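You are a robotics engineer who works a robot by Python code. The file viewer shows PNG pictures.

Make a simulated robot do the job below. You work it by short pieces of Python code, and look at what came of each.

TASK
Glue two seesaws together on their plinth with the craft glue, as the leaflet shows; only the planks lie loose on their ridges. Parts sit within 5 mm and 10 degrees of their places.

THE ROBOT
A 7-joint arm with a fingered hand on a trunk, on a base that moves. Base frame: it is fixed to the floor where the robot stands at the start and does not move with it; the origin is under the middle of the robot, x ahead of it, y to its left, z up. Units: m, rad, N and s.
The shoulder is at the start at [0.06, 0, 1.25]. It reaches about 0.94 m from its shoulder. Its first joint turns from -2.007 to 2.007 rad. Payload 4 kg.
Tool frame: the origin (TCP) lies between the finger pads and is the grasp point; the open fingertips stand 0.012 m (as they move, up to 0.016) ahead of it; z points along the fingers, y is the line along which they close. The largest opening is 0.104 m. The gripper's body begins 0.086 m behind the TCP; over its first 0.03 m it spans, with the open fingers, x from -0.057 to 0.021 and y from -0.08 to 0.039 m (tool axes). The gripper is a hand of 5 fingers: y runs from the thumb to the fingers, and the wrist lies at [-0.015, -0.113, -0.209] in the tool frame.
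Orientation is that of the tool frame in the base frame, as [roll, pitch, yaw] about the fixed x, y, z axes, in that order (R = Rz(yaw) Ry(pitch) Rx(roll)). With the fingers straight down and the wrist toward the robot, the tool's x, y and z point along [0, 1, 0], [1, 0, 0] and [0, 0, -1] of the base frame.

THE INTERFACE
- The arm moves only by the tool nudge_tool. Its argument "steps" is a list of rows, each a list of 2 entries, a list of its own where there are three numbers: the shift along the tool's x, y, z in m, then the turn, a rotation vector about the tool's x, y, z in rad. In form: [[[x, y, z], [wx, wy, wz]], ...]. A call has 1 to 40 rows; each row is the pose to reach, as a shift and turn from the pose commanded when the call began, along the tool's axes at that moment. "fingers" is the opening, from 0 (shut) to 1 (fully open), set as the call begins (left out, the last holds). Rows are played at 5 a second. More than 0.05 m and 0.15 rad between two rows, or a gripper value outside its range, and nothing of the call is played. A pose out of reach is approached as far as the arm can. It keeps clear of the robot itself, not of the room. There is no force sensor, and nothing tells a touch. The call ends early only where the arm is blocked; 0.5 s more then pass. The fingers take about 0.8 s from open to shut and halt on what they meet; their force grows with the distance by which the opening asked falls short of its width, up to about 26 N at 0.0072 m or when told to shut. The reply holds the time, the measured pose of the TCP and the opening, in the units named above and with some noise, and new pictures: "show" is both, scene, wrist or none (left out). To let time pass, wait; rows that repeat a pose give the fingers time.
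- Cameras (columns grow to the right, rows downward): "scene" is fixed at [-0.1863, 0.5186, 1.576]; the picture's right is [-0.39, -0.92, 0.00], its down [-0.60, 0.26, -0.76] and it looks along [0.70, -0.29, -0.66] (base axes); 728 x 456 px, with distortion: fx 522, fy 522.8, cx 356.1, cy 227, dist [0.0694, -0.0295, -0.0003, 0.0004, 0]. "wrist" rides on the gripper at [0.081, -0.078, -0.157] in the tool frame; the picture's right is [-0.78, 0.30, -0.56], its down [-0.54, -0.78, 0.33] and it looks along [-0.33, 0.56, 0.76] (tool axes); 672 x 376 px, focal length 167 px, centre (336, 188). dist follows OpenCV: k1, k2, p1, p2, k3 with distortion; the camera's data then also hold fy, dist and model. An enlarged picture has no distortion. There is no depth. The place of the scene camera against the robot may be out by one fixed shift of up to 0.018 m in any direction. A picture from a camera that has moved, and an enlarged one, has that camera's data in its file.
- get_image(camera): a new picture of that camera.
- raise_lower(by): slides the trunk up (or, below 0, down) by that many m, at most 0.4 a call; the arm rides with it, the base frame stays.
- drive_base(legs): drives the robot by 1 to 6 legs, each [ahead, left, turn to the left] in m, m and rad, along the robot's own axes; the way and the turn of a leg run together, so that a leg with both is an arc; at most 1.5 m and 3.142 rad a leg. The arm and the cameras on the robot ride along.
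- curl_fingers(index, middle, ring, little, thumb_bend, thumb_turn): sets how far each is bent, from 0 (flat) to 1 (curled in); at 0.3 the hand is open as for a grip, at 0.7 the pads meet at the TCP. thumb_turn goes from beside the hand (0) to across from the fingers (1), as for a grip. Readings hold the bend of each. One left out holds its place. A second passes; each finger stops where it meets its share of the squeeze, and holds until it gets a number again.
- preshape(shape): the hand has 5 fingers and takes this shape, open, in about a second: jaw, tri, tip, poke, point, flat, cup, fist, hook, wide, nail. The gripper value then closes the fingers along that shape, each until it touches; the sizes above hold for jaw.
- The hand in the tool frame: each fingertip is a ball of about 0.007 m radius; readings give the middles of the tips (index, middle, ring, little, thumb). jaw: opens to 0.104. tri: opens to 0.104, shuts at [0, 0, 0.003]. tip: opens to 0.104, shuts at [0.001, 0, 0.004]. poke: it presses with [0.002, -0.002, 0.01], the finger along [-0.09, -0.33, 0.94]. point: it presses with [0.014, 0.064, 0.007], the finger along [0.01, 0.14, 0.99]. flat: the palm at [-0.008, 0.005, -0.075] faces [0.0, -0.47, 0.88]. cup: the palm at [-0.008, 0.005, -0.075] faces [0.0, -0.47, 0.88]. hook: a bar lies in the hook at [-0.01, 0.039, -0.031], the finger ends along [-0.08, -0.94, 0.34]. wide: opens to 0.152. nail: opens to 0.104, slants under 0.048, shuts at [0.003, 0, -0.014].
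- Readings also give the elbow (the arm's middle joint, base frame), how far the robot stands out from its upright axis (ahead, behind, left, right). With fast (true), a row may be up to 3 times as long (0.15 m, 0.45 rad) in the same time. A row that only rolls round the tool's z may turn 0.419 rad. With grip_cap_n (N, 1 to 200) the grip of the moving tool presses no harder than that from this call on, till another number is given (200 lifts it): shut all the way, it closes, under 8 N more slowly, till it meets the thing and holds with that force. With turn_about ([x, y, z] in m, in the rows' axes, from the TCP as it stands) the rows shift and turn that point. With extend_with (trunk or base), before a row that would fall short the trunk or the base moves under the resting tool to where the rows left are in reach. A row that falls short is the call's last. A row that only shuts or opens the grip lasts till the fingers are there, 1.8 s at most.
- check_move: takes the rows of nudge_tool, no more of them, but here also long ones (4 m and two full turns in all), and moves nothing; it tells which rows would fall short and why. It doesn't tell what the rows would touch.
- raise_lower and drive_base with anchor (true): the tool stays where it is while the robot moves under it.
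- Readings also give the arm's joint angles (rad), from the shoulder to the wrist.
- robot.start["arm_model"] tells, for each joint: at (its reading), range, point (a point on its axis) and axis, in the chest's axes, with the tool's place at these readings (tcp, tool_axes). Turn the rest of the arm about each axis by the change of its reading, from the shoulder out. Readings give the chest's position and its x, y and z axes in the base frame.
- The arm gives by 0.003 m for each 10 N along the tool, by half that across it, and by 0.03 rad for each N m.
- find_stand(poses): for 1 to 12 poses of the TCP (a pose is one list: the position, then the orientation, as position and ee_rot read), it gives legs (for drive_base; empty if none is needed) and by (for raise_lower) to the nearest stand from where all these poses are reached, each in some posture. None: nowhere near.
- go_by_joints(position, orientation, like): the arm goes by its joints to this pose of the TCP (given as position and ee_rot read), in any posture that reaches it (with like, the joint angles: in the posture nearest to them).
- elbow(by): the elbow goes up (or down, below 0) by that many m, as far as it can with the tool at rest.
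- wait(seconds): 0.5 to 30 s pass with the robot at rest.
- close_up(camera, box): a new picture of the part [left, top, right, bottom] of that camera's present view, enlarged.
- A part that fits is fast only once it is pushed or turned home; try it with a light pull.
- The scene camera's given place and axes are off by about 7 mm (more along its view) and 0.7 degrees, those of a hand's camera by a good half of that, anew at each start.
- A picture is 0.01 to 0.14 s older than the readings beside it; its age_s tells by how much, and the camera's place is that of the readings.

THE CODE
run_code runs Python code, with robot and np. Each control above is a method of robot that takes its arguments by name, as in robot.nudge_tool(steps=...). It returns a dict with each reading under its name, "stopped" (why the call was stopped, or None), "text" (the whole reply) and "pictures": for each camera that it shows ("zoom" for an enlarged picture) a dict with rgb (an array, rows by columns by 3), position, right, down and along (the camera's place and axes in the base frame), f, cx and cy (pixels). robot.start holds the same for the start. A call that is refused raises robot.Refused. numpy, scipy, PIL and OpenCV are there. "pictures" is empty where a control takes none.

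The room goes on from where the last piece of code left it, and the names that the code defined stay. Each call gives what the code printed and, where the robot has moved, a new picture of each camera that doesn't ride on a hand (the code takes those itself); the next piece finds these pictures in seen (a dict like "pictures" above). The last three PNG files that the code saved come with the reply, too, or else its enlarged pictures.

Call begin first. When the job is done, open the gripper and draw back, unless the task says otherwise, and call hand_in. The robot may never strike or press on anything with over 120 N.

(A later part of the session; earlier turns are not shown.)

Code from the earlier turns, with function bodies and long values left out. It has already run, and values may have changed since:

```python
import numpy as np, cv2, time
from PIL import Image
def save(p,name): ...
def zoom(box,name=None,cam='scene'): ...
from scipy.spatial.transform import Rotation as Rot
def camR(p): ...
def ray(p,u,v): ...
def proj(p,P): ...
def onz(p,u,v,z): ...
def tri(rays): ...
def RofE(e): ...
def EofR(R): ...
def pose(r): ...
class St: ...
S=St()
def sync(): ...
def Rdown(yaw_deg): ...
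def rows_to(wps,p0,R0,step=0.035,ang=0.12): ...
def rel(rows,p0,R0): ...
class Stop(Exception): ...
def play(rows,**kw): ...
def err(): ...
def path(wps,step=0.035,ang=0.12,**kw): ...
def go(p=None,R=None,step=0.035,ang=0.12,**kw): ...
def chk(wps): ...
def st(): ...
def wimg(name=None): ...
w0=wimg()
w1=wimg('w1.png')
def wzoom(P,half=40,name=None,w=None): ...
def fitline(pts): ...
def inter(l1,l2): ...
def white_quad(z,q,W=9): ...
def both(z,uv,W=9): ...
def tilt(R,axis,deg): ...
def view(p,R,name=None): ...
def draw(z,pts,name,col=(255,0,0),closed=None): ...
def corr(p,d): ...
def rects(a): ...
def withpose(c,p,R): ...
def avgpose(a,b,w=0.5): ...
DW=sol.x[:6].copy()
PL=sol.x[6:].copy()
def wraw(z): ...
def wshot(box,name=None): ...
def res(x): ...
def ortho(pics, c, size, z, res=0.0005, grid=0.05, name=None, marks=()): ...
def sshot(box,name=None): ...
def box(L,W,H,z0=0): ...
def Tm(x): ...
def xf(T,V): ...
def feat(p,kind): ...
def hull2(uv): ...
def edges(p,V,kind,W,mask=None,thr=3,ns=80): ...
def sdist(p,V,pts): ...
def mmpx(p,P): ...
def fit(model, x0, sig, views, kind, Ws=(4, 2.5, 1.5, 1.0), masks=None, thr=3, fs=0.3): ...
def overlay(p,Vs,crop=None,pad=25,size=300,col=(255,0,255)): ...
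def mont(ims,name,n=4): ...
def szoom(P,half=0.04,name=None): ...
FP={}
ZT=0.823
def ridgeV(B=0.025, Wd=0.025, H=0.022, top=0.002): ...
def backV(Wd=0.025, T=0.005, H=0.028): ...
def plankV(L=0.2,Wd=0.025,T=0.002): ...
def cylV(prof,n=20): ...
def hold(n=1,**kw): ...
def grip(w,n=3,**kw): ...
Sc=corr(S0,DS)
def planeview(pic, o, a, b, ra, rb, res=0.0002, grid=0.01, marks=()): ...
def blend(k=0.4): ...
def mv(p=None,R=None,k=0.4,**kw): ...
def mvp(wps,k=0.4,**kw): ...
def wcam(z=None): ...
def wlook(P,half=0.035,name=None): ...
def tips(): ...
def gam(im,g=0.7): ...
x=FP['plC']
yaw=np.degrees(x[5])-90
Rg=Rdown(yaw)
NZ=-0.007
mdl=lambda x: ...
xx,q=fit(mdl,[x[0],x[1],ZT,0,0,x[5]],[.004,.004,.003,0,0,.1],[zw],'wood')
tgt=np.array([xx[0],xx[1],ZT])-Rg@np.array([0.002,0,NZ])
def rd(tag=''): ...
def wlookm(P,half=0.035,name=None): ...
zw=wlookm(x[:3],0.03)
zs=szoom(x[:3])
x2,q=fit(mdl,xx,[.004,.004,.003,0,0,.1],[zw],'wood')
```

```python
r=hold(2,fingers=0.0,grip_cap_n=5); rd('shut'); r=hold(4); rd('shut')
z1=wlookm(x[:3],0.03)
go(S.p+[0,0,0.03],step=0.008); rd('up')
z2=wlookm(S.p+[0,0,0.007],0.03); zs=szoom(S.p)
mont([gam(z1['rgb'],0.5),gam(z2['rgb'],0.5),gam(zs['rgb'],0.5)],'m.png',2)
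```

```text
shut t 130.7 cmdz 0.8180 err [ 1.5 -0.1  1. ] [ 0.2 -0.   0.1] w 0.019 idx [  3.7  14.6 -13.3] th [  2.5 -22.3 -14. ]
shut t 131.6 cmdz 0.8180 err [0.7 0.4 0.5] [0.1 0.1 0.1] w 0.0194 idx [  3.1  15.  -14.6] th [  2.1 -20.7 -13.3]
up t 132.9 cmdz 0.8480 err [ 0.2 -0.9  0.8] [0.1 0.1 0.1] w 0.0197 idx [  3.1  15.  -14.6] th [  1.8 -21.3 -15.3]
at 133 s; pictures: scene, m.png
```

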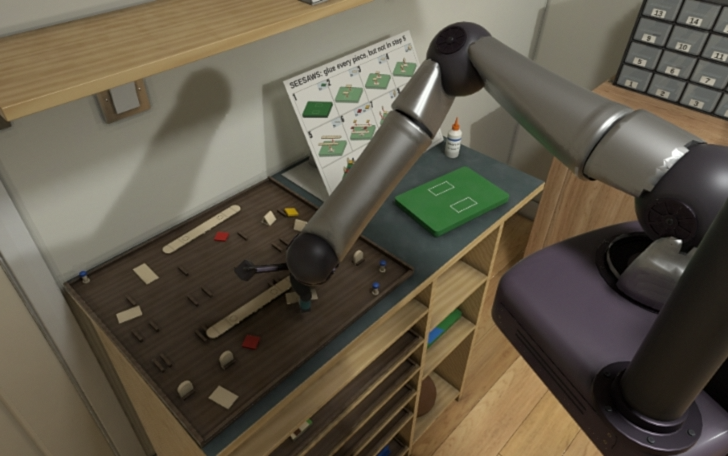

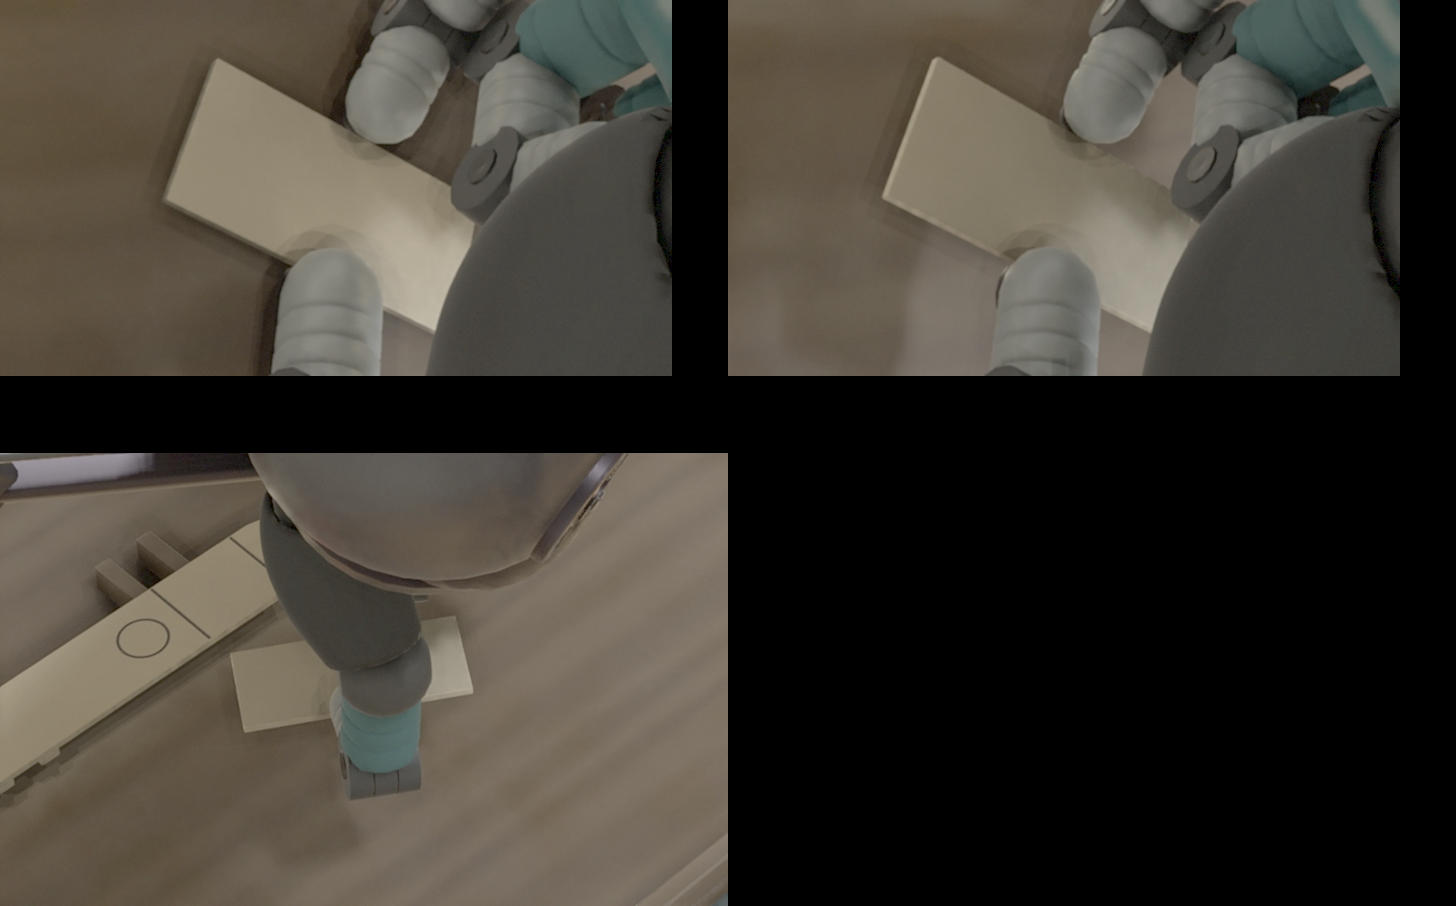

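```python
YAW=np.degrees(PL[3]); print(YAW)
mvp([(S.p+[0,0,0.07],S.R),([0.575,0.065,0.91],Rdown(YAW)),([0.575,0.065,0.85],Rdown(YAW))]); st()
FLIP=np.diag([1.,-1,-1])   # part frame (z up) in tool frame
def inhand_model(V):
    def m(x):
        T=Tm(x); return [xf((S.p,S.R),xf(T,V)@FLIP)]
    return m
Vbig=box(0.0565,0.025,0.0016)
zw=wlook(S.p,0.03); zs=szoom(S.p,0.03)
m=inhand_model(Vbig)
h,q=fit(m,[0.001,0.003,0.004,0,0,0],[.004,.004,.004,.05,.05,.1],[zw,zs],'wood'); print(h[:3]*1000,np.degrees(h[3:]),q)
mont([overlay(zw,m(h),size=450),overlay(zs,m(h),size=450)],'m.png',2)
```

```text
11.100115450840459
t 136.7 p [0.5756, 0.0656, 0.8477] w 0.0197 err mm [ 0.4  0.4 -1.4] deg [ 0.   -0.02 -0.12] 
  q [0.529, 1.361, 0.726, 1.747, -2.562, 0.546, 1.81] elbow [0.3544, -0.1734, 1.3206] trunk [-0.83, 0.16] base [-0.0005, 0.001, 0.002]
[2.6709 2.6873 4.7689] [0.4371 0.0868 3.6396] [(56, 0.07), (60, 0.06)]
at 137 s; pictures: scene, m.png
```

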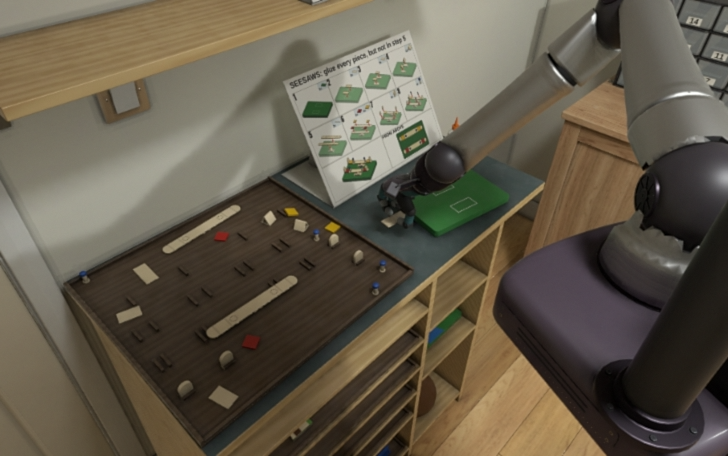

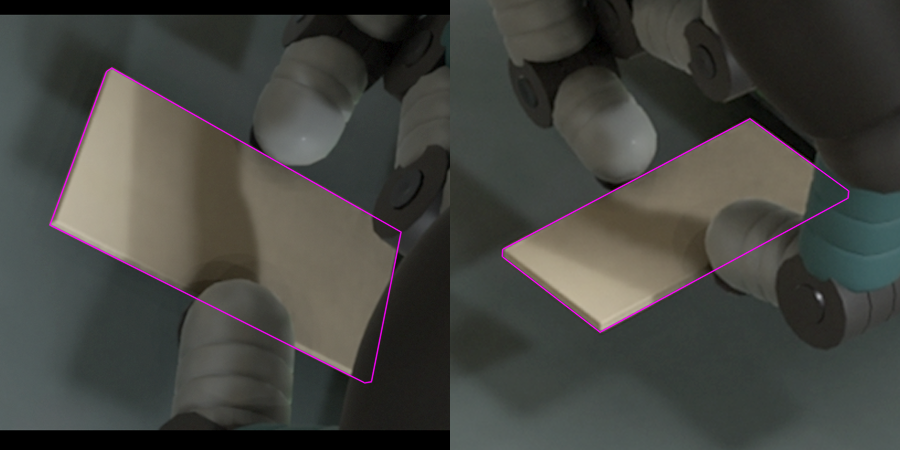

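```python
def Rz(a): return Rot.from_rotvec([0,0,a]).as_matrix()
def tool_for(Pp,Rp,h):
    # h: in-hand pose (flipped tool frame); returns tool pose that puts the part at (Pp,Rp)
    t,Rh=Tm(h); Rt=Rp@(FLIP@Rh).T
    return np.array(Pp)-Rt@(FLIP@t),Rt
Pp=np.array([0.575,0.065,0.82]); Rpart=Rz(np.radians(YAW+90))
h0=h.copy();h0[3:5]=0
pt,Rt=tool_for(Pp,Rpart,h0); print(pt,np.degrees(EofR(Rt)))
mv(pt+[0,0,0.01],Rt,step=0.015); rd()
for dz in (0.004,0.002,0.0,-0.0015):
    go(pt+[0,0,dz],Rt,step=0.005); rd(dz)
    if err()[0][2]>1.3: break
zs1=szoom(Pp,0.03)
```

```text
[0.578  0.0627 0.8152] [180.       0.      97.4606]
 t 137.6 cmdz 0.8256 err [ 0.8 -0.2  0.6] [0.  0.1 0. ] w 0.0197 idx [  3.1  15.  -14.6] th [  1.8 -21.3 -15.3]
0.004 t 138.4 cmdz 0.8192 err [-0.9 -0.7  0.7] [0.  0.2 0.1] w 0.0197 idx [  3.1  15.  -14.6] th [  1.8 -21.3 -15.3]
0.002 t 138.9 cmdz 0.8172 err [-0.2 -0.7 -0.7] [0.  0.2 0.1] w 0.0197 idx [  3.1  15.  -14.6] th [  1.8 -21.3 -15.3]
0.0 t 139.5 cmdz 0.8152 err [-1.5 -0.5 -1.4] [0.  0.2 0.1] w 0.0197 idx [  3.1  15.  -14.6] th [  1.8 -21.3 -15.3]
-0.0015 t 140.4 cmdz 0.8137 err [-1.4 -0.3 -1.4] [0.1 0.2 0.1] w 0.0198 idx [  3.1  15.  -14.6] th [  1.8 -21.3 -15.3]
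at 140 s; pictures: scene, 280_zoom.png
```

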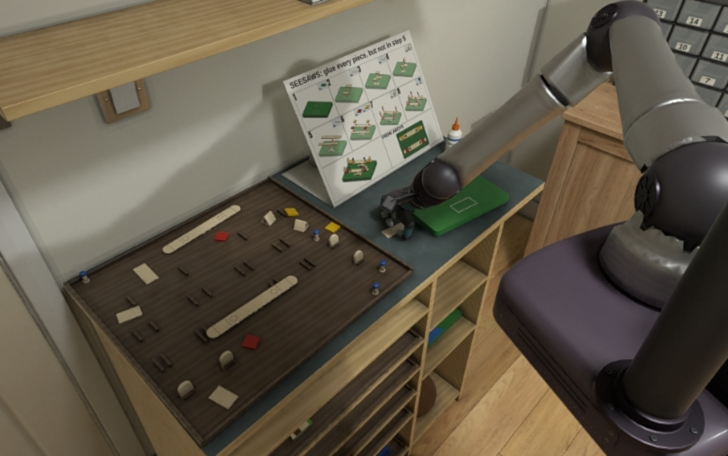

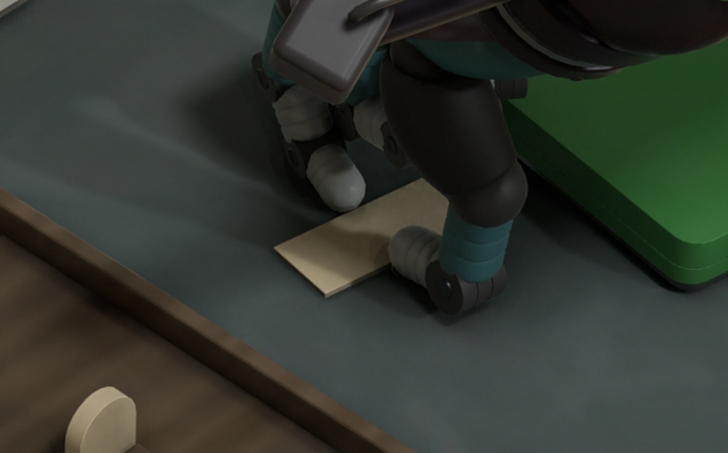

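```python
for dz in (-0.003,-0.0045,-0.006,-0.0075,-0.009):
    go(pt+[0,0,dz],Rt,step=0.005); rd(dz)
    if err()[0][2]>1.3: break
zc=S.r['position'][2]
go([pt[0],pt[1],zc],Rt); rd('ease')
grip(0.033); rd('open')
mv(S.p+[0,0,0.04],step=0.015)
zw=wlook(Pp,0.03); zs=szoom(Pp,0.03)
mdl=lambda x:[xf(Tm(x),Vbig)]
xs,q=fit(mdl,[*Pp[:2],0.816,0,0,np.radians(YAW+90)],[.004,.004,.004,0,0,.1],[zw,zs],'wood'); print(xs[:3],np.degrees(xs[5]),q)
mont([overlay(zw,mdl(xs),size=350),overlay(zs,mdl(xs),size=350)],'m.png',2)
```

```text
-0.003 t 140.8 cmdz 0.8122 err [-1.  -0.4 -0.1] [0.  0.1 0.1] w 0.0196 idx [  2.5  13.8 -13.7] th [  1.8 -21.3 -15.3]
-0.0045 t 141.2 cmdz 0.8107 err [-1.  -0.5  1.3] [0.1 0.  0.1] w 0.0206 idx [  2.5  15.4 -13.7] th [  1.8 -21.3 -15.3]
-0.006 t 141.5 cmdz 0.8092 err [-0.9 -0.5  2.6] [0.1 0.  0.1] w 0.0208 idx [  3.6  15.  -13.4] th [  1.8 -21.3 -15.3]
ease t 142.0 cmdz 0.8118 err [-0.4 -1.1  0.8] [0.1 0.2 0.1] w 0.0208 idx [  4.   14.4 -13.9] th [  1.8 -21.3 -15.3]
open t 143.8 cmdz 0.8118 err [-0.9 -0.7 -0.4] [0.  0.2 0.1] w 0.0326 idx [  1.8  22.2 -14.4] th [  0.8 -24.6 -16.3]
[0.5762 0.0637 0.8167] 100.30745675135955 [(66, 0.15), (60, 0.1)]
at 145 s; pictures: scene, m.png
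```

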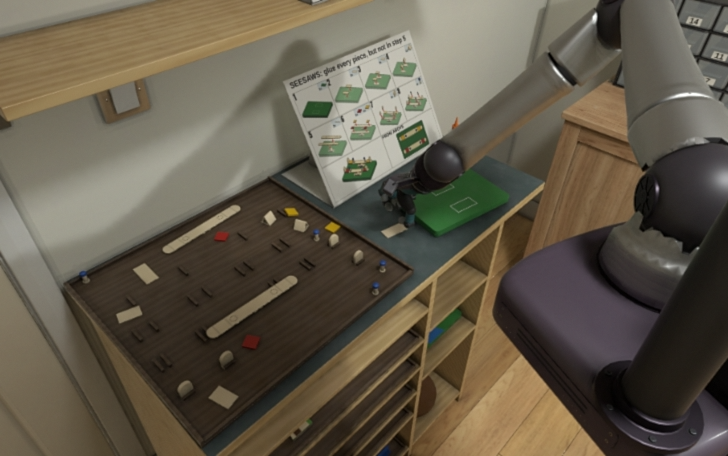

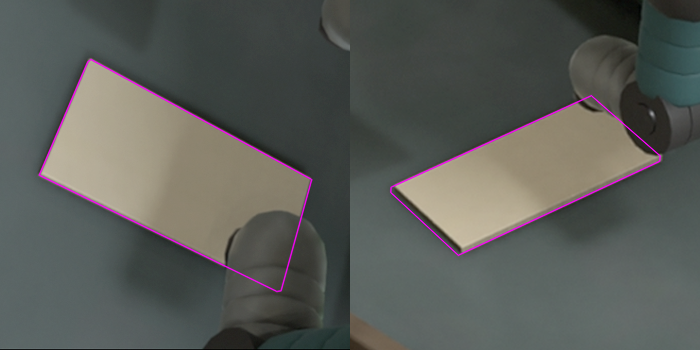

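```python
ZTAB=0.8165; ZT=0.8235; NZ=-0.0045; FP['plC'][:6]=xs
mv(S.p+[0,0,0.08]); robot.preshape(shape='tri'); grip(0.07)
mv([0.70,-0.25,0.98],Rdown(5)); st()
B0=np.array([0.783,-0.212,ZTAB])
zw=wlook(B0+[0,0,0.05],0.07); zs=szoom(B0+[0,0,0.055],0.065)
wf=wcam(wimg('w.png'))
mont([gam(zw['rgb']),gam(zs['rgb'])],'m.png',2)
```

```text
t 150.6 p [0.7005, -0.25, 0.9783] w 0.0697 err mm [ 0.3  0.  -1. ] deg [0.13 0.14 0.07] 
  q [0.415, 1.127, -0.126, 1.098, -2.192, -0.531, 1.866] elbow [0.3468, -0.1272, 1.4037] trunk [-0.83, 0.16] base [-0.0005, 0.001, 0.002]
at 151 s; pictures: scene, w.png, m.png
```

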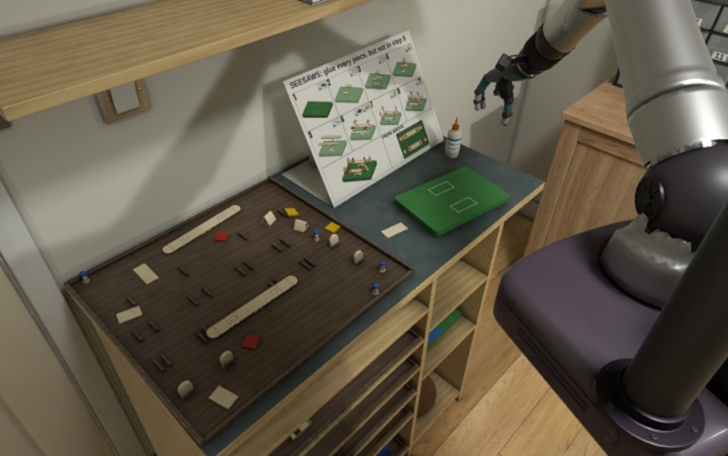

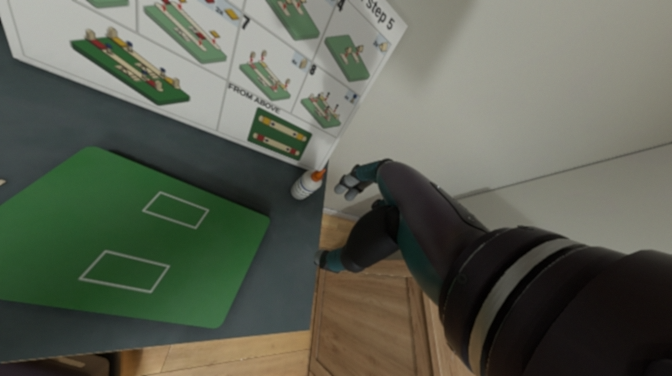

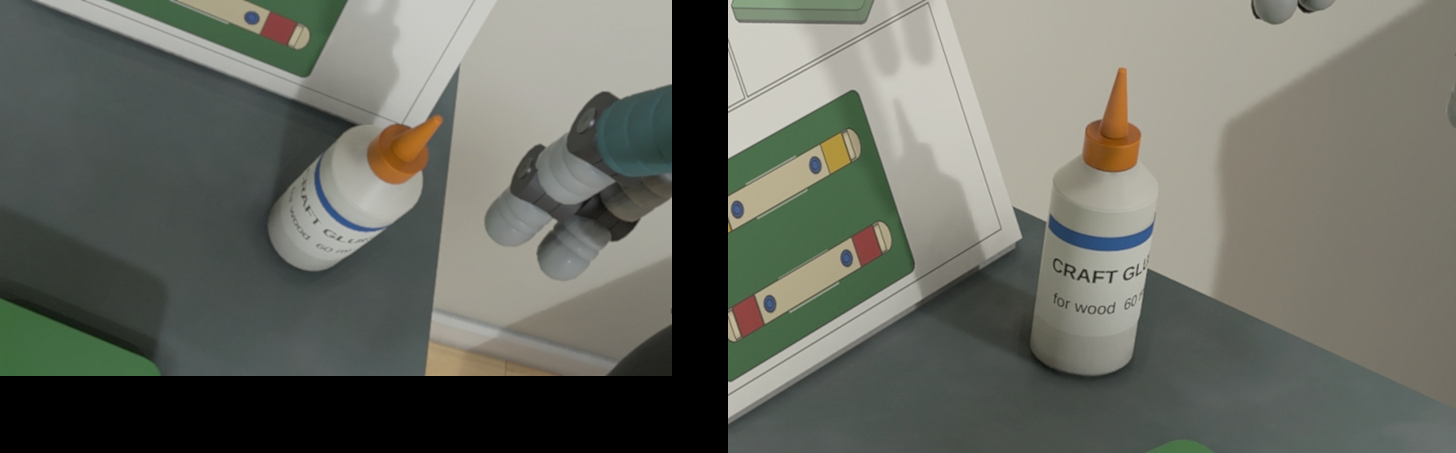

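```python
tipB,e=tri([ray(zw,439,118),ray(zs,1122-728,69)]); print('tip',tipB,e)
BH=np.array([tipB[0],tipB[1],ZTAB])
d=Sc['position']-BH; a=np.array([d[1],-d[0],0]); a/=np.linalg.norm(a)
im=planeview(zs,BH,-a,np.array([0,0,-1.]),(-0.03,0.03),(-0.125,0.02),0.00025)
Image.fromarray(im).save('a.png')
print('front right corner',onz(wf,310,330,ZTAB),onz(Sc,545,183,ZTAB),' front edge',onz(Sc,430,282,ZTAB),onz(wf,0,363,ZTAB))
print('right edge',onz(zw,460,65,ZTAB),onz(zw,426,374,ZTAB))
print('leaflet top right',tri([ray(wf,409,24),ray(Sc,409.5,31)]),'bottom right',onz(zs,1020-728,245,ZTAB))
print('cabinet corner if z=.8/.9',onz(Sc,563,113,0.8),onz(Sc,563,113,0.9), 'shelf',tri([ray(corr(w0,DW),515,27),ray(corr(w1,DW),642,233)]))
o=ortho([Sc,wf],(0.63,-0.2),(0.4,0.4),ZTAB,0.0007,name='o.png')
w0z=corr(w0,DW)
```

```text
tip [ 0.789  -0.2173  0.9293] [1.5705175733073482e-05, 1.5705175733011228e-05]
front right corner [ 0.5901 -0.3654  0.8165] [ 0.5862 -0.363   0.8165]  front edge [0.4076 0.0689 0.8165] [ 0.4813 -0.0898  0.8165]
right edge [ 0.9204 -0.2345  0.8165] [ 0.7674 -0.2953  0.8165]
leaflet top right (array([ 0.9875, -0.175 ,  1.0849]), [0.002381601908020831, 0.0023816019080207893]) bottom right [ 0.8591 -0.2355  0.8165]
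cabinet corner if z=.8/.9 [ 0.8706 -0.666   0.8   ] [ 0.7366 -0.5177  0.9   ] shelf (array([ 0.8507, -0.254 ,  1.2676]), [0.0035531499595717287, 0.0035531499595711485])
at 151 s; pictures: a.png, o.png
```

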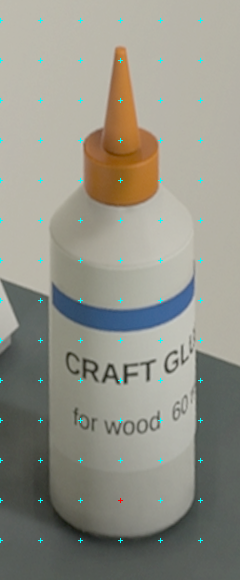

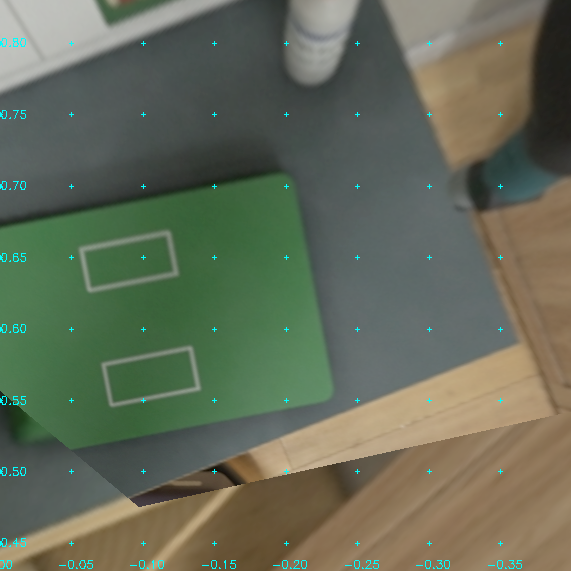

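```python
p=np.array([0.50,0.0,1.02]); d=Sc['position']-p; d/=np.linalg.norm(d)
zt=np.array([0,0,-1.]); zt-=d*(d@zt); zt/=np.linalg.norm(zt); Rp=np.stack([np.cross(-d,zt),-d,zt],1)
Rp=Rp@Rot.from_rotvec([0.0,0,0]).as_matrix()
print(chk([([0.55,-0.1,1.02],Rdown(-10)),(p,Rp)])[:300])
```

```text
every row is in reach
fingertips at the last pose, as now bent (base frame): [[0.531, -0.013, 0.993], [0.52, -0.027, 0.993], [0.504, -0.035, 1.069], [0.499, -0.047, 1.076], [0.469, 0.022, 1.041]]
at 151 s; pictures: scene
```

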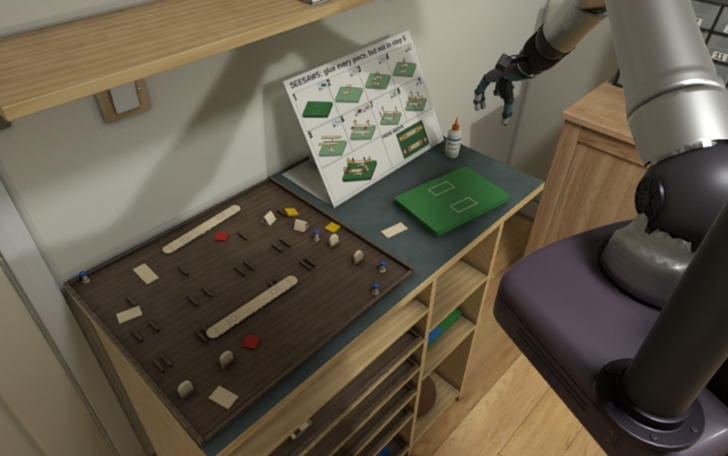

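```python
mvp([([0.55,-0.1,1.02],Rdown(-10)),(p,Rp)]); st()
ims=[]
for shp,w in (('tri',0.036),('nail',0.025)):
    robot.preshape(shape=shp); r=grip(w); pm,Rm=S.p,S.R; ft=np.array(r['fingertips'])
    z=szoom(pm-0.07*Rm[:,2],0.11)
    ims.append(planeview(z,pm,-Rm[:,0],Rm[:,2],(-0.13,0.08),(-0.2,0.02),0.00035,marks=[(-f[0],f[2],0.007) for f in ft]))
mont(ims,'m.png',3)
```

```text
t 154.0 p [0.4999, -0.0001, 1.019] w 0.0697 err mm [-0.1 -0.1 -0.6] deg [-0.08 -0.11 -0.17] 
  q [0.6, 0.822, 0.738, 1.758, -0.791, 0.826, 1.162] elbow [0.2725, -0.1457, 1.4861] trunk [-0.83, 0.16] base [-0.0005, 0.001, 0.002]
at 160 s; pictures: scene, m.png
```

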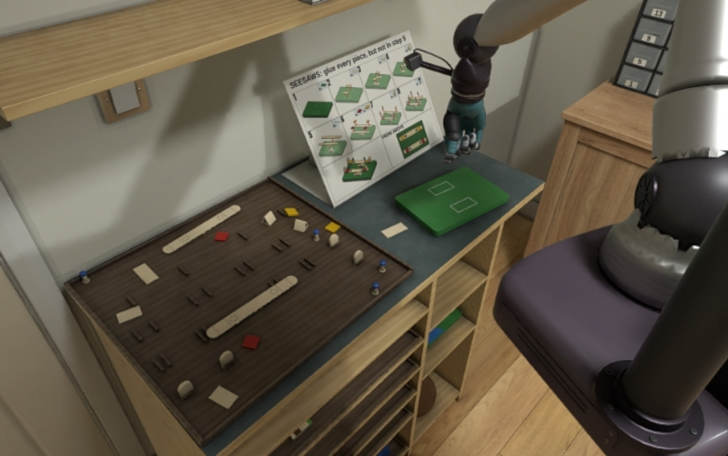

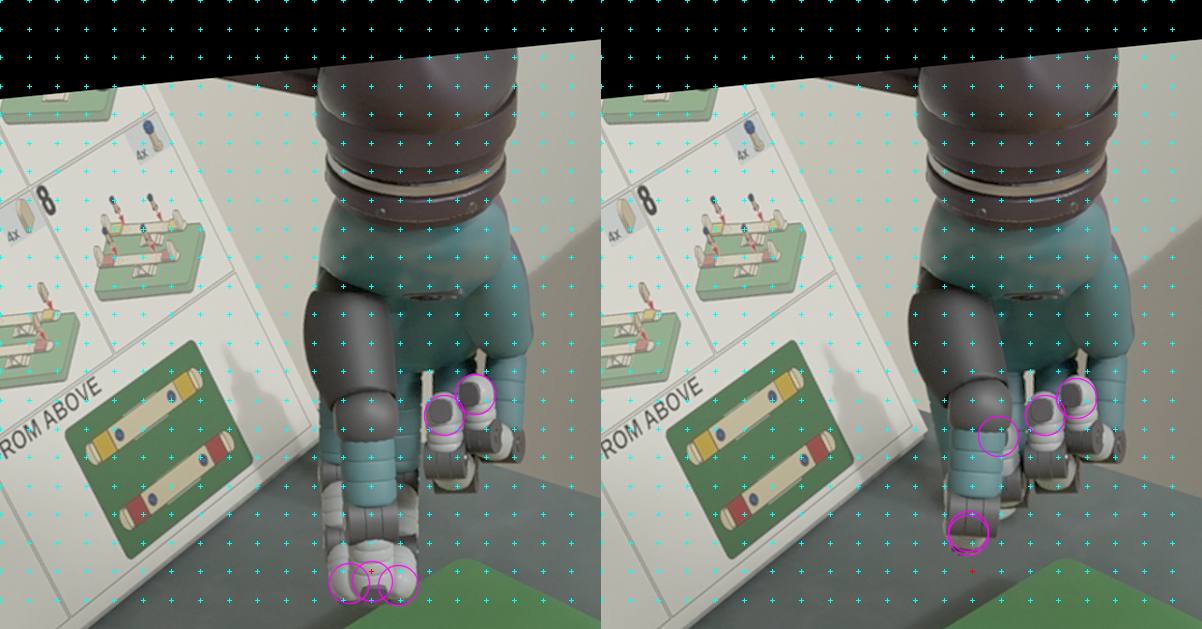

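```python
robot.preshape(shape='tri'); grip(0.062)
Rb=Rdown(10); pg=BH+[0,0,0.056]
ST=np.array([0.600,-0.310,ZTAB])
print(chk([([0.6,-0.15,1.02],Rb),(pg+[0,0,0.09],Rb),(pg,Rb),(pg+[0,0,0.04],Rb),(ST+[0,0,0.1],Rb),(ST+[0,0,0.056],Rb)])[:600])
```

```text
every row is in reach
fingertips at the last pose, as now bent (base frame): [[0.636, -0.295, 0.869], [0.64, -0.311, 0.869], [0.597, -0.336, 0.928], [0.598, -0.347, 0.935], [0.562, -0.317, 0.87]]
at 163 s; pictures: scene
```

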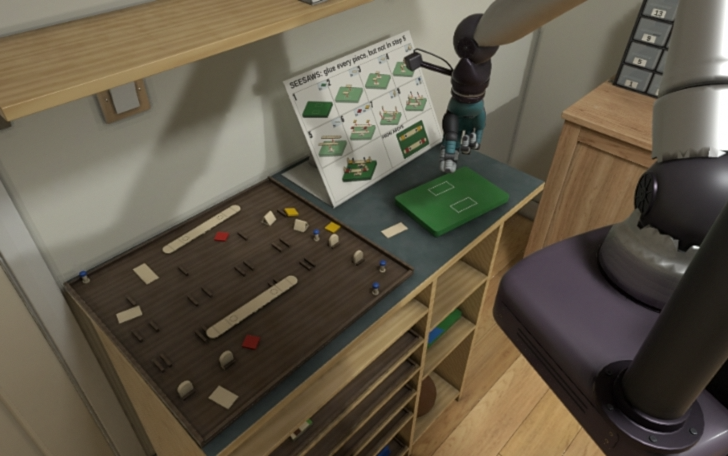

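```python
def duo(P,half=0.04,name='m.png',g=0.7,meas=False):
    zw=(wlookm if meas else wlook)(P,half); zs=szoom(P,half); mont([gam(zw['rgb'],g),gam(zs['rgb'],g)],name,2); return zw,zs
mvp([([0.6,-0.15,1.02],Rb),(pg+[0,0,0.09],Rb)]); st()
mv(pg,Rb,step=0.015); st()
zw,zs=duo(BH+[0,0,0.06],0.07)
```

```text
t 166.3 p [0.7906, -0.2196, 0.9614] w 0.0614 err mm [ 1.  -1.4 -0.7] deg [ 0.15 -0.06 -0.01] 
  q [0.648, 1.574, 1.155, 0.562, -0.946, 0.742, -0.442] elbow [0.3407, -0.215, 1.2526] trunk [-0.83, 0.16] base [-0.0005, 0.001, 0.002]
t 168.4 p [0.7902, -0.2166, 0.873] w 0.0614 err mm [0.7 0.4 0.3] deg [ 0.08 -0.08 -0.05] 
  q [0.569, 1.742, 1.164, 0.384, -0.894, 0.677, -0.585] elbow [0.3516, -0.1854, 1.1881] trunk [-0.83, 0.16] base [-0.0005, 0.001, 0.002]
at 168 s; pictures: scene, m.png
```

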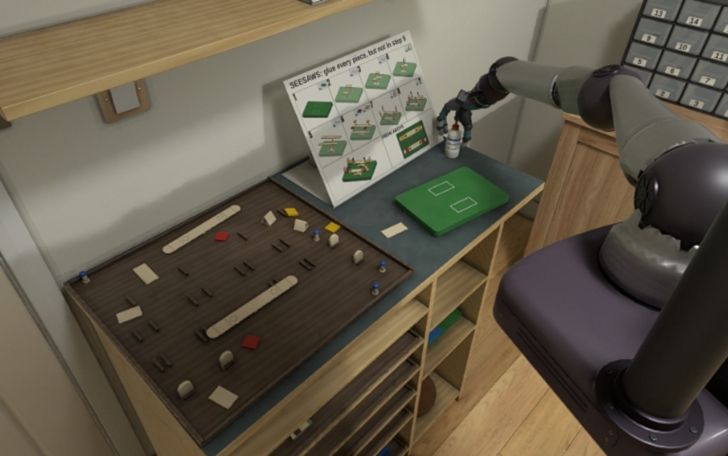

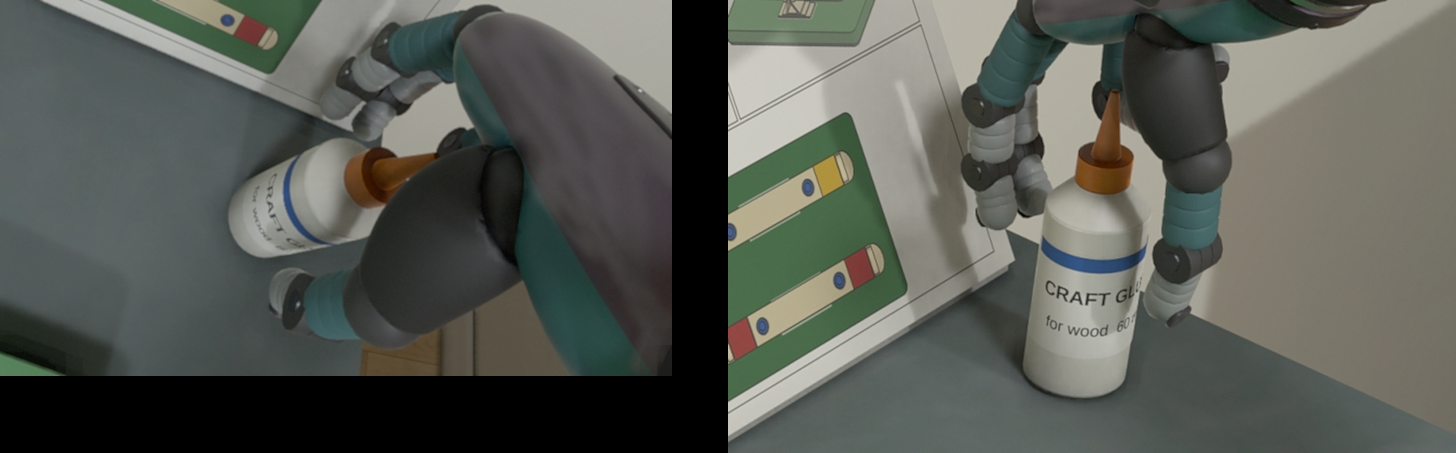

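```python
grip(0.044); r=hold(3,fingers=0.0,grip_cap_n=6); r=hold(3); rd('shut'); print(r['fingertips'])
go(S.p+[0,0,0.045],step=0.01); rd('up')
zw,zs=duo(S.p,0.07)
```

```text
shut t 172.5 cmdz 0.8727 err [0.2 0.6 0.7] [ 0.1 -0.1  0. ] w 0.0308 idx [ 8.4 20.6  3.6] th [  0.4 -23.4   2.6]
[[0.0084, 0.0206, 0.0036], [-0.0093, 0.0196, 0.0041], [-0.0257, -0.0038, -0.0651], [-0.037, -0.0054, -0.0702], [0.0004, -0.0234, 0.0026]]
up t 174.0 cmdz 0.9177 err [-2.3  0.9 -0.1] [ 0.1 -0.1 -0. ] w 0.0307 idx [ 8.4 20.6  3.6] th [  0.4 -23.4   2.6]
at 174 s; pictures: scene, m.png
```

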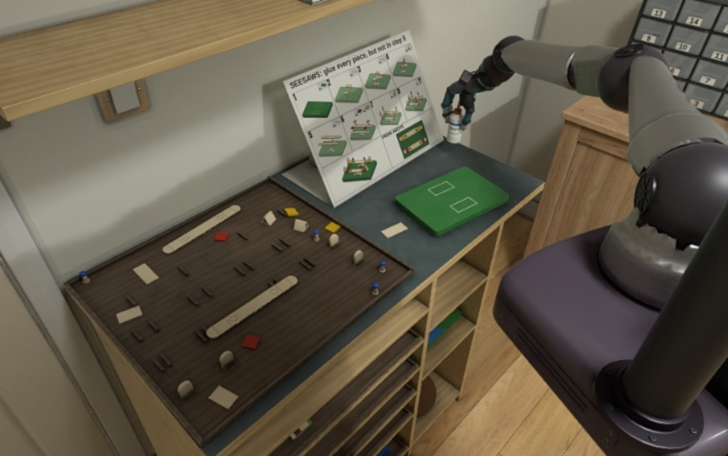

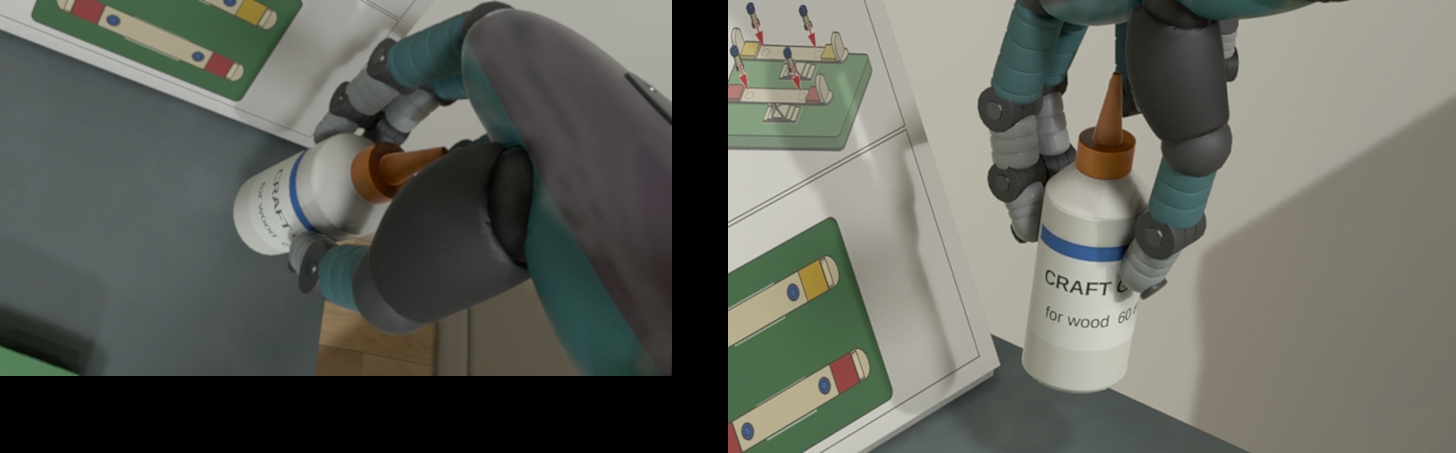

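```python
mvp([([0.72,-0.28,S.p[2]],Rb),(ST+[0,0,0.10],Rb),(ST+[0,0,0.066],Rb,0.012)],step=0.025); st()
RB=0.0175
Vbody=cylV([(RB-0.001,0),(RB,0.001),(RB,0.067),(0.009,0.078)],24); Vcap=cylV([(0.009,0.078),(0.009,0.089)],16); Vnoz=cylV([(0.0048,0.089),(0.0013,0.113)],12)
def botm(x): T=Tm(x); return [xf(T,Vbody),xf(T,Vcap),xf(T,Vnoz)]
zw=wlook(ST+[0,0,0.06],0.07); zs=szoom(ST+[0,0,0.06],0.07)
xb,q=fit(botm,[*(S.p-[0,0,0.056]),0,0,0],[.004,.004,.004,.1,.1,0],[zw,zs],['white','orange','orange']); print(xb[:3],np.degrees(xb[3:5]),q)
mont([overlay(zw,botm(xb),size=450),overlay(zs,botm(xb),size=450)],'m.png',2)
```

```text
t 177.1 p [0.5991, -0.3087, 0.8823] w 0.0307 err mm [-0.5  0.8 -0.1] deg [ 0.15 -0.06 -0.01] 
  q [1.223, 1.536, 1.04, 1.243, -1.047, 0.464, -0.447] elbow [0.1815, -0.3289, 1.2555] trunk [-0.83, 0.16] base [-0.0005, 0.001, 0.002]
[ 0.5976 -0.3078  0.832 ] [-1.637  -1.4398] [(57, 0.23), (39, 0.18), (63, 0.11), (45, 0.2), (57, 0.12), (67, 0.14)]
at 177 s; pictures: scene, m.png
```

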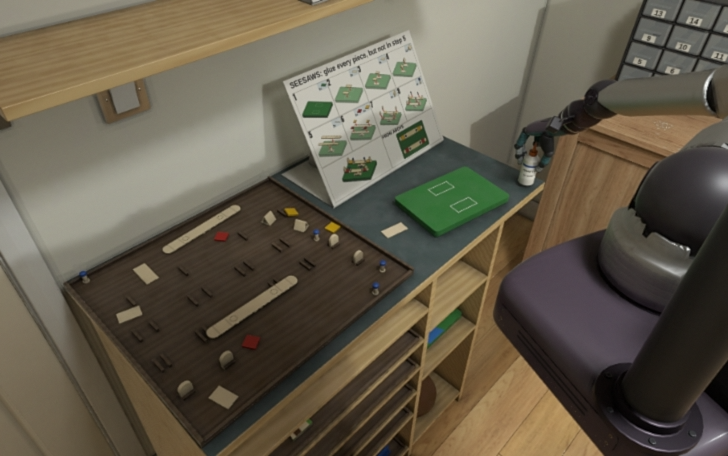

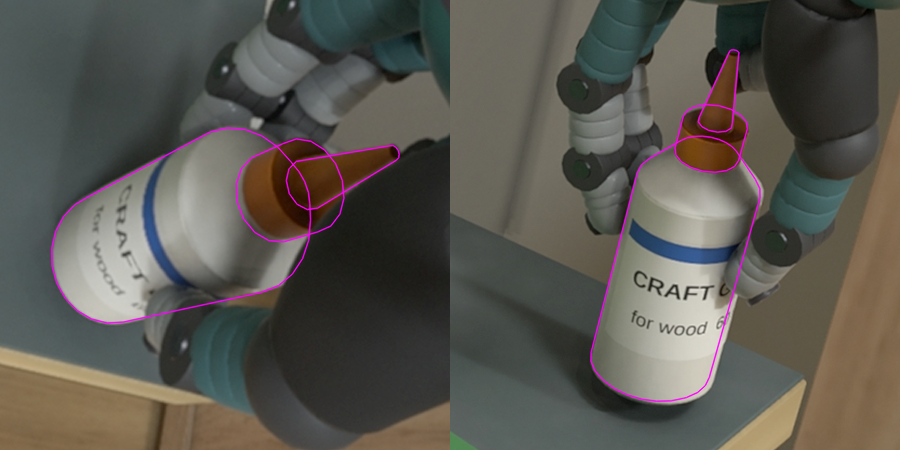

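```python
z0=S.p[2]-(xb[2]-ZTAB)
for dz in (0.004,0.002,0.0,-0.0015,-0.003):
    go([ST[0]+0.002,ST[1]-0.001,z0+dz],step=0.005); rd(dz)
    if err()[0][2]>1.5: break
zw,zs=duo(ST+[0,0,0.05],0.07)
```

```text
0.004 t 178.1 cmdz 0.8709 err [-0.9  0.8  0.8] [ 0.2 -0.2 -0. ] w 0.0308 idx [ 8.4 20.6  3.6] th [  0.4 -23.4   2.6]
0.002 t 178.6 cmdz 0.8689 err [-1.2 -0.6  3.2] [ 0.2 -0.2 -0.1] w 0.031 idx [ 8.4 20.6  3.6] th [  0.4 -23.4   2.6]
at 179 s; pictures: scene, m.png
```

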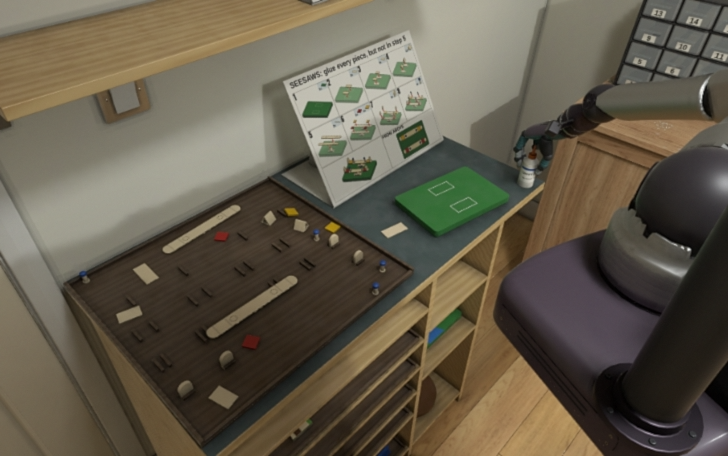

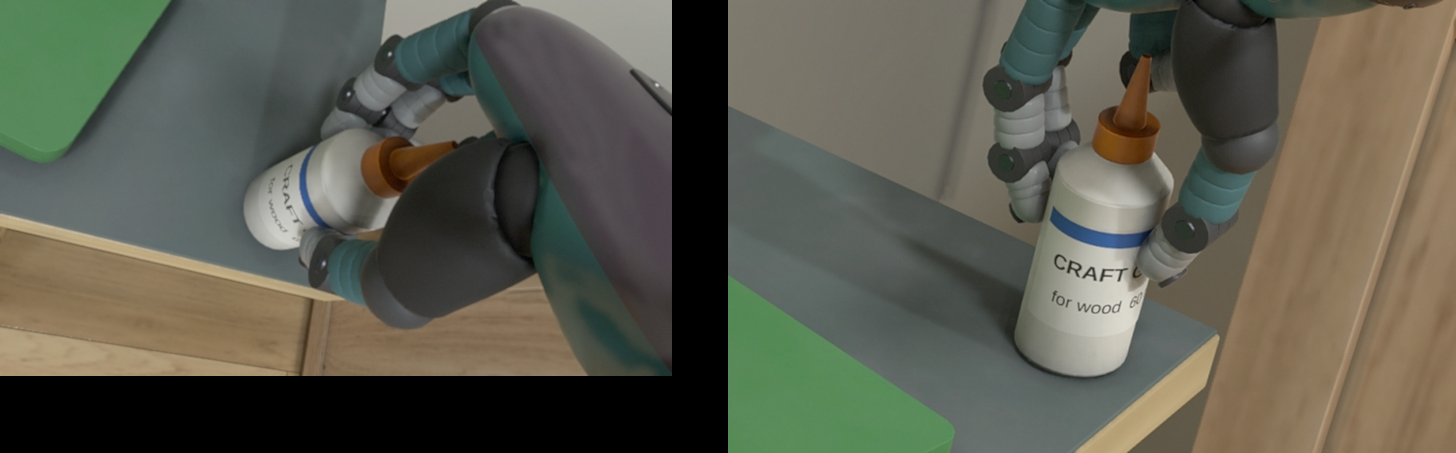

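```python
go([S.p[0],S.p[1],0.8715]); grip(0.045); grip(0.062)
mv(S.p+[0,0,0.09],step=0.02)
zw=wlook(ST+[0,0,0.06],0.07); zs=szoom(ST+[0,0,0.06],0.07)
ims=[]
for views in ([zw],[zs],[zw,zs]):
    xb,q=fit(botm,[*ST,0,0,0],[.004,.004,0,0,0,0],views,['white','orange','orange']); print(xb[:3],q)
    ims+=[overlay(v,botm(xb),size=350) for v in views]
mont(ims,'m.png',4)
```

```text
[ 0.6009 -0.3111  0.8165] [(39, 0.29), (74, 0.15), (65, 0.22)]
[ 0.6032 -0.3143  0.8165] [(49, 0.59), (71, 0.31), (78, 0.08)]
[ 0.6008 -0.3112  0.8165] [(46, 0.34), (69, 0.15), (65, 0.32), (30, 0.11), (20, 0.24), (50, 0.37)]
at 184 s; pictures: scene, m.png
```

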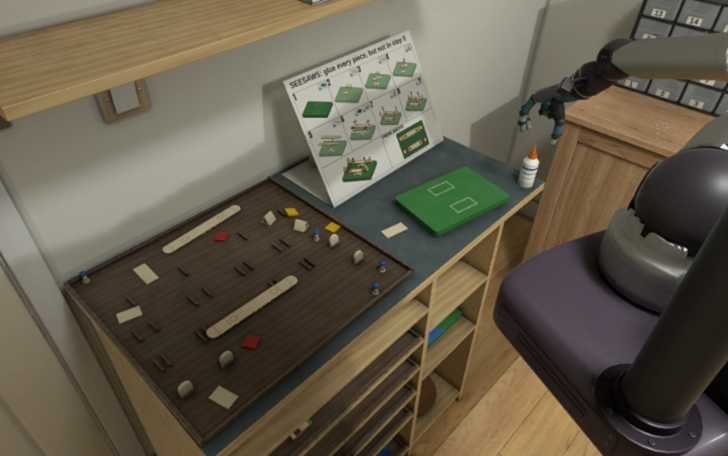

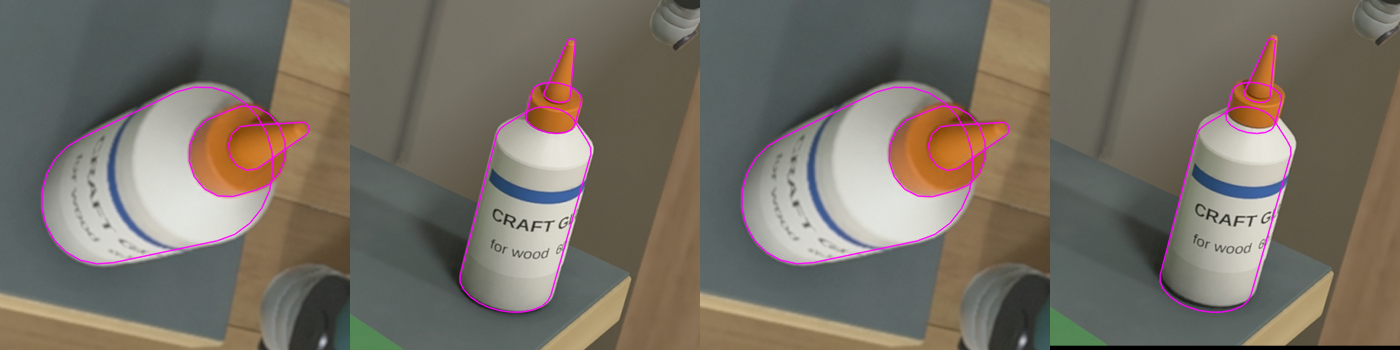

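```python
RB=0.0185; Vbody=cylV([(RB-0.001,0),(RB,0.001),(RB,0.067),(0.009,0.078)],24)
BS=np.array([0.601,-0.3112,ZTAB])
def Rside(head,pitch,roll=0):
    h,p=np.radians(head),np.radians(pitch)
    z=np.array([np.cos(p)*np.cos(h),np.cos(p)*np.sin(h),-np.sin(p)]); x=np.array([0,0,1.])-z*z[2]; x/=np.linalg.norm(x)
    return np.stack([x,np.cross(z,x),z],1)@Rz(np.radians(roll))
Rs=Rside(20,5); ps=BS+[0,0,0.043]
pre=ps-0.07*Rs[:,2]
def chk2(wps):
    t=chk(wps); return t.split('\nfingertips')[0]
base=[(pre+[0,0,0.13],Rside(20,45,-45)),(pre+[0,0,0.1],Rs),(pre,Rs),(ps,Rs),(ps+[0,0,0.1],Rs)]
print(chk2(base))
for sg in (1,-1):
    w=base+[([0.6,-0.2,0.98],Rside(10,15,sg*90)),([0.62,-0.1,0.96],Rside(0,30,sg*179)),([0.66,-0.1,0.905],Rside(0,30,sg*179))]
    print(sg,chk2(w))
```

```text
every row is in reach
1 every row is in reach
-1 every row is in reach
at 184 s; pictures: scene
```

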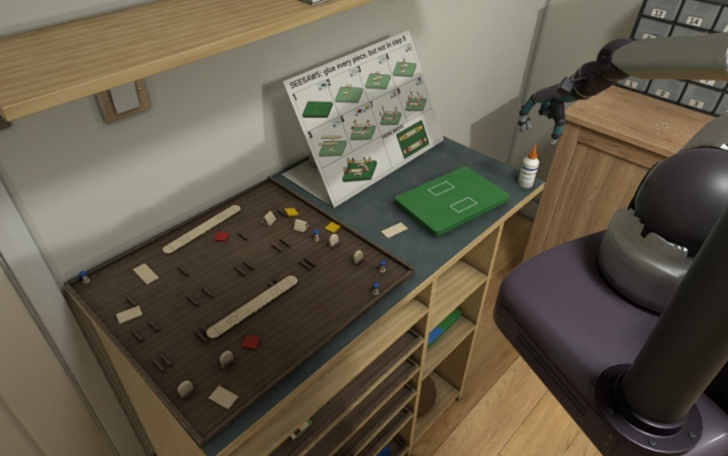

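```python
mv([0.53,-0.30,1.0],Rb); 
for p_,R_ in [([0.53,-0.32,1.0],Rside(20,45,-45)),([0.53,-0.33,0.98],Rs),([0.58,-0.25,1.0],Rside(10,15,-60)),([0.6,-0.18,1.0],Rside(5,25,-120)),([0.62,-0.1,0.98],Rside(0,30,-179))]:
    t=chk2([(p_,R_)]); 
    if not t.startswith('every'): print(t); break
    mv(p_,R_); st()
```

```text
t 187.7 p [0.5304, -0.3215, 0.9995] w 0.0607 err mm [ 0.2 -0.9 -0.3] deg [-0.09  0.02  0.02] 
  q [1.787, 1.634, 1.134, 1.785, -0.92, -0.204, -0.223] elbow [-0.0166, -0.342, 1.2202] trunk [-0.824, 0.166] base [-0.0005, 0.001, 0.002]
t 191.3 p [0.53, -0.3309, 0.9808] w 0.0607 err mm [ 0.  -0.5  0.5] deg [-0.16  0.03  0.12] 
  q [1.562, 1.573, 0.73, 1.724, -1.028, -0.888, 1.052] elbow [0.0639, -0.3504, 1.2425] trunk [-0.824, 0.166] base [-0.0005, 0.001, 0.002]
t 194.3 p [0.5805, -0.2485, 1.0012] w 0.0607 err mm [0.3 0.9 0.7] deg [ 0.14 -0.02  0.12] 
  q [1.323, 1.625, 0.667, 1.648, -1.178, -1.3, 0.166] elbow [0.148, -0.3381, 1.2255] trunk [-0.824, 0.166] base [-0.0005, 0.001, 0.002]
t 196.6 p [0.5997, -0.1791, 0.9996] w 0.0607 err mm [-0.2  0.5 -0.2] deg [-0.01 -0.16  0.03] 
  q [1.117, 1.368, 0.503, 1.641, -1.457, -1.201, -0.393] elbow [0.2073, -0.3072, 1.3112] trunk [-0.824, 0.166] base [-0.0005, 0.001, 0.002]
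t 198.9 p [0.6175, -0.0995, 0.9808] w 0.0607 err mm [-1.5  0.3  0.5] deg [-0.09  0.07  0.08] 
  q [0.799, 1.091, 0.374, 1.702, -1.634, -0.803, -0.812] elbow [0.2779, -0.2245, 1.4044] trunk [-0.824, 0.166] base [-0.0005, 0.001, 0.002]
at 199 s; pictures: scene
```

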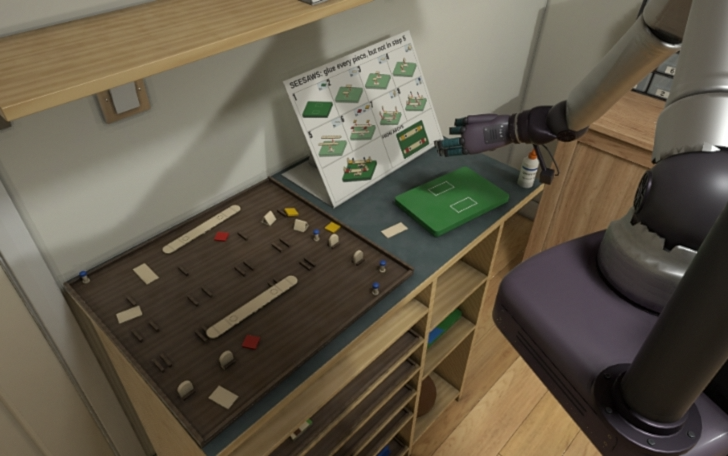

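```python
grip(0.062)
mvp([([0.6,-0.18,1.0],Rside(5,25,-120)),([0.56,-0.25,1.0],Rside(10,15,-60)),(pre+[0,0,0.11],Rs)])
mv(pre,Rs,step=0.03); st()
zw=wlook(BS+[0,0,0.06],0.07)
xb,q=fit(botm,[*BS,0,0,0],[.004,.004,0,0,0,0],[zw],['white','orange','orange']); print(xb[:3],q)
zs=szoom(S.p,0.1)
mont([overlay(zw,botm(xb),size=450),gam(zs['rgb'])],'m.png',2)
```

```text
t 207.0 p [0.536, -0.3346, 0.8663] w 0.0607 err mm [0.3 0.3 0.4] deg [-0.04 -0.14 -0.09] 
  q [1.452, 1.847, 0.632, 1.381, -1.19, -0.969, 1.189] elbow [0.1017, -0.3335, 1.1542] trunk [-0.83, 0.16] base [-0.0005, 0.001, 0.002]
[ 0.6118 -0.309   0.8165] [(41, 0.47), (65, 0.35), (78, 0.08)]
at 207 s; pictures: scene, m.png
```

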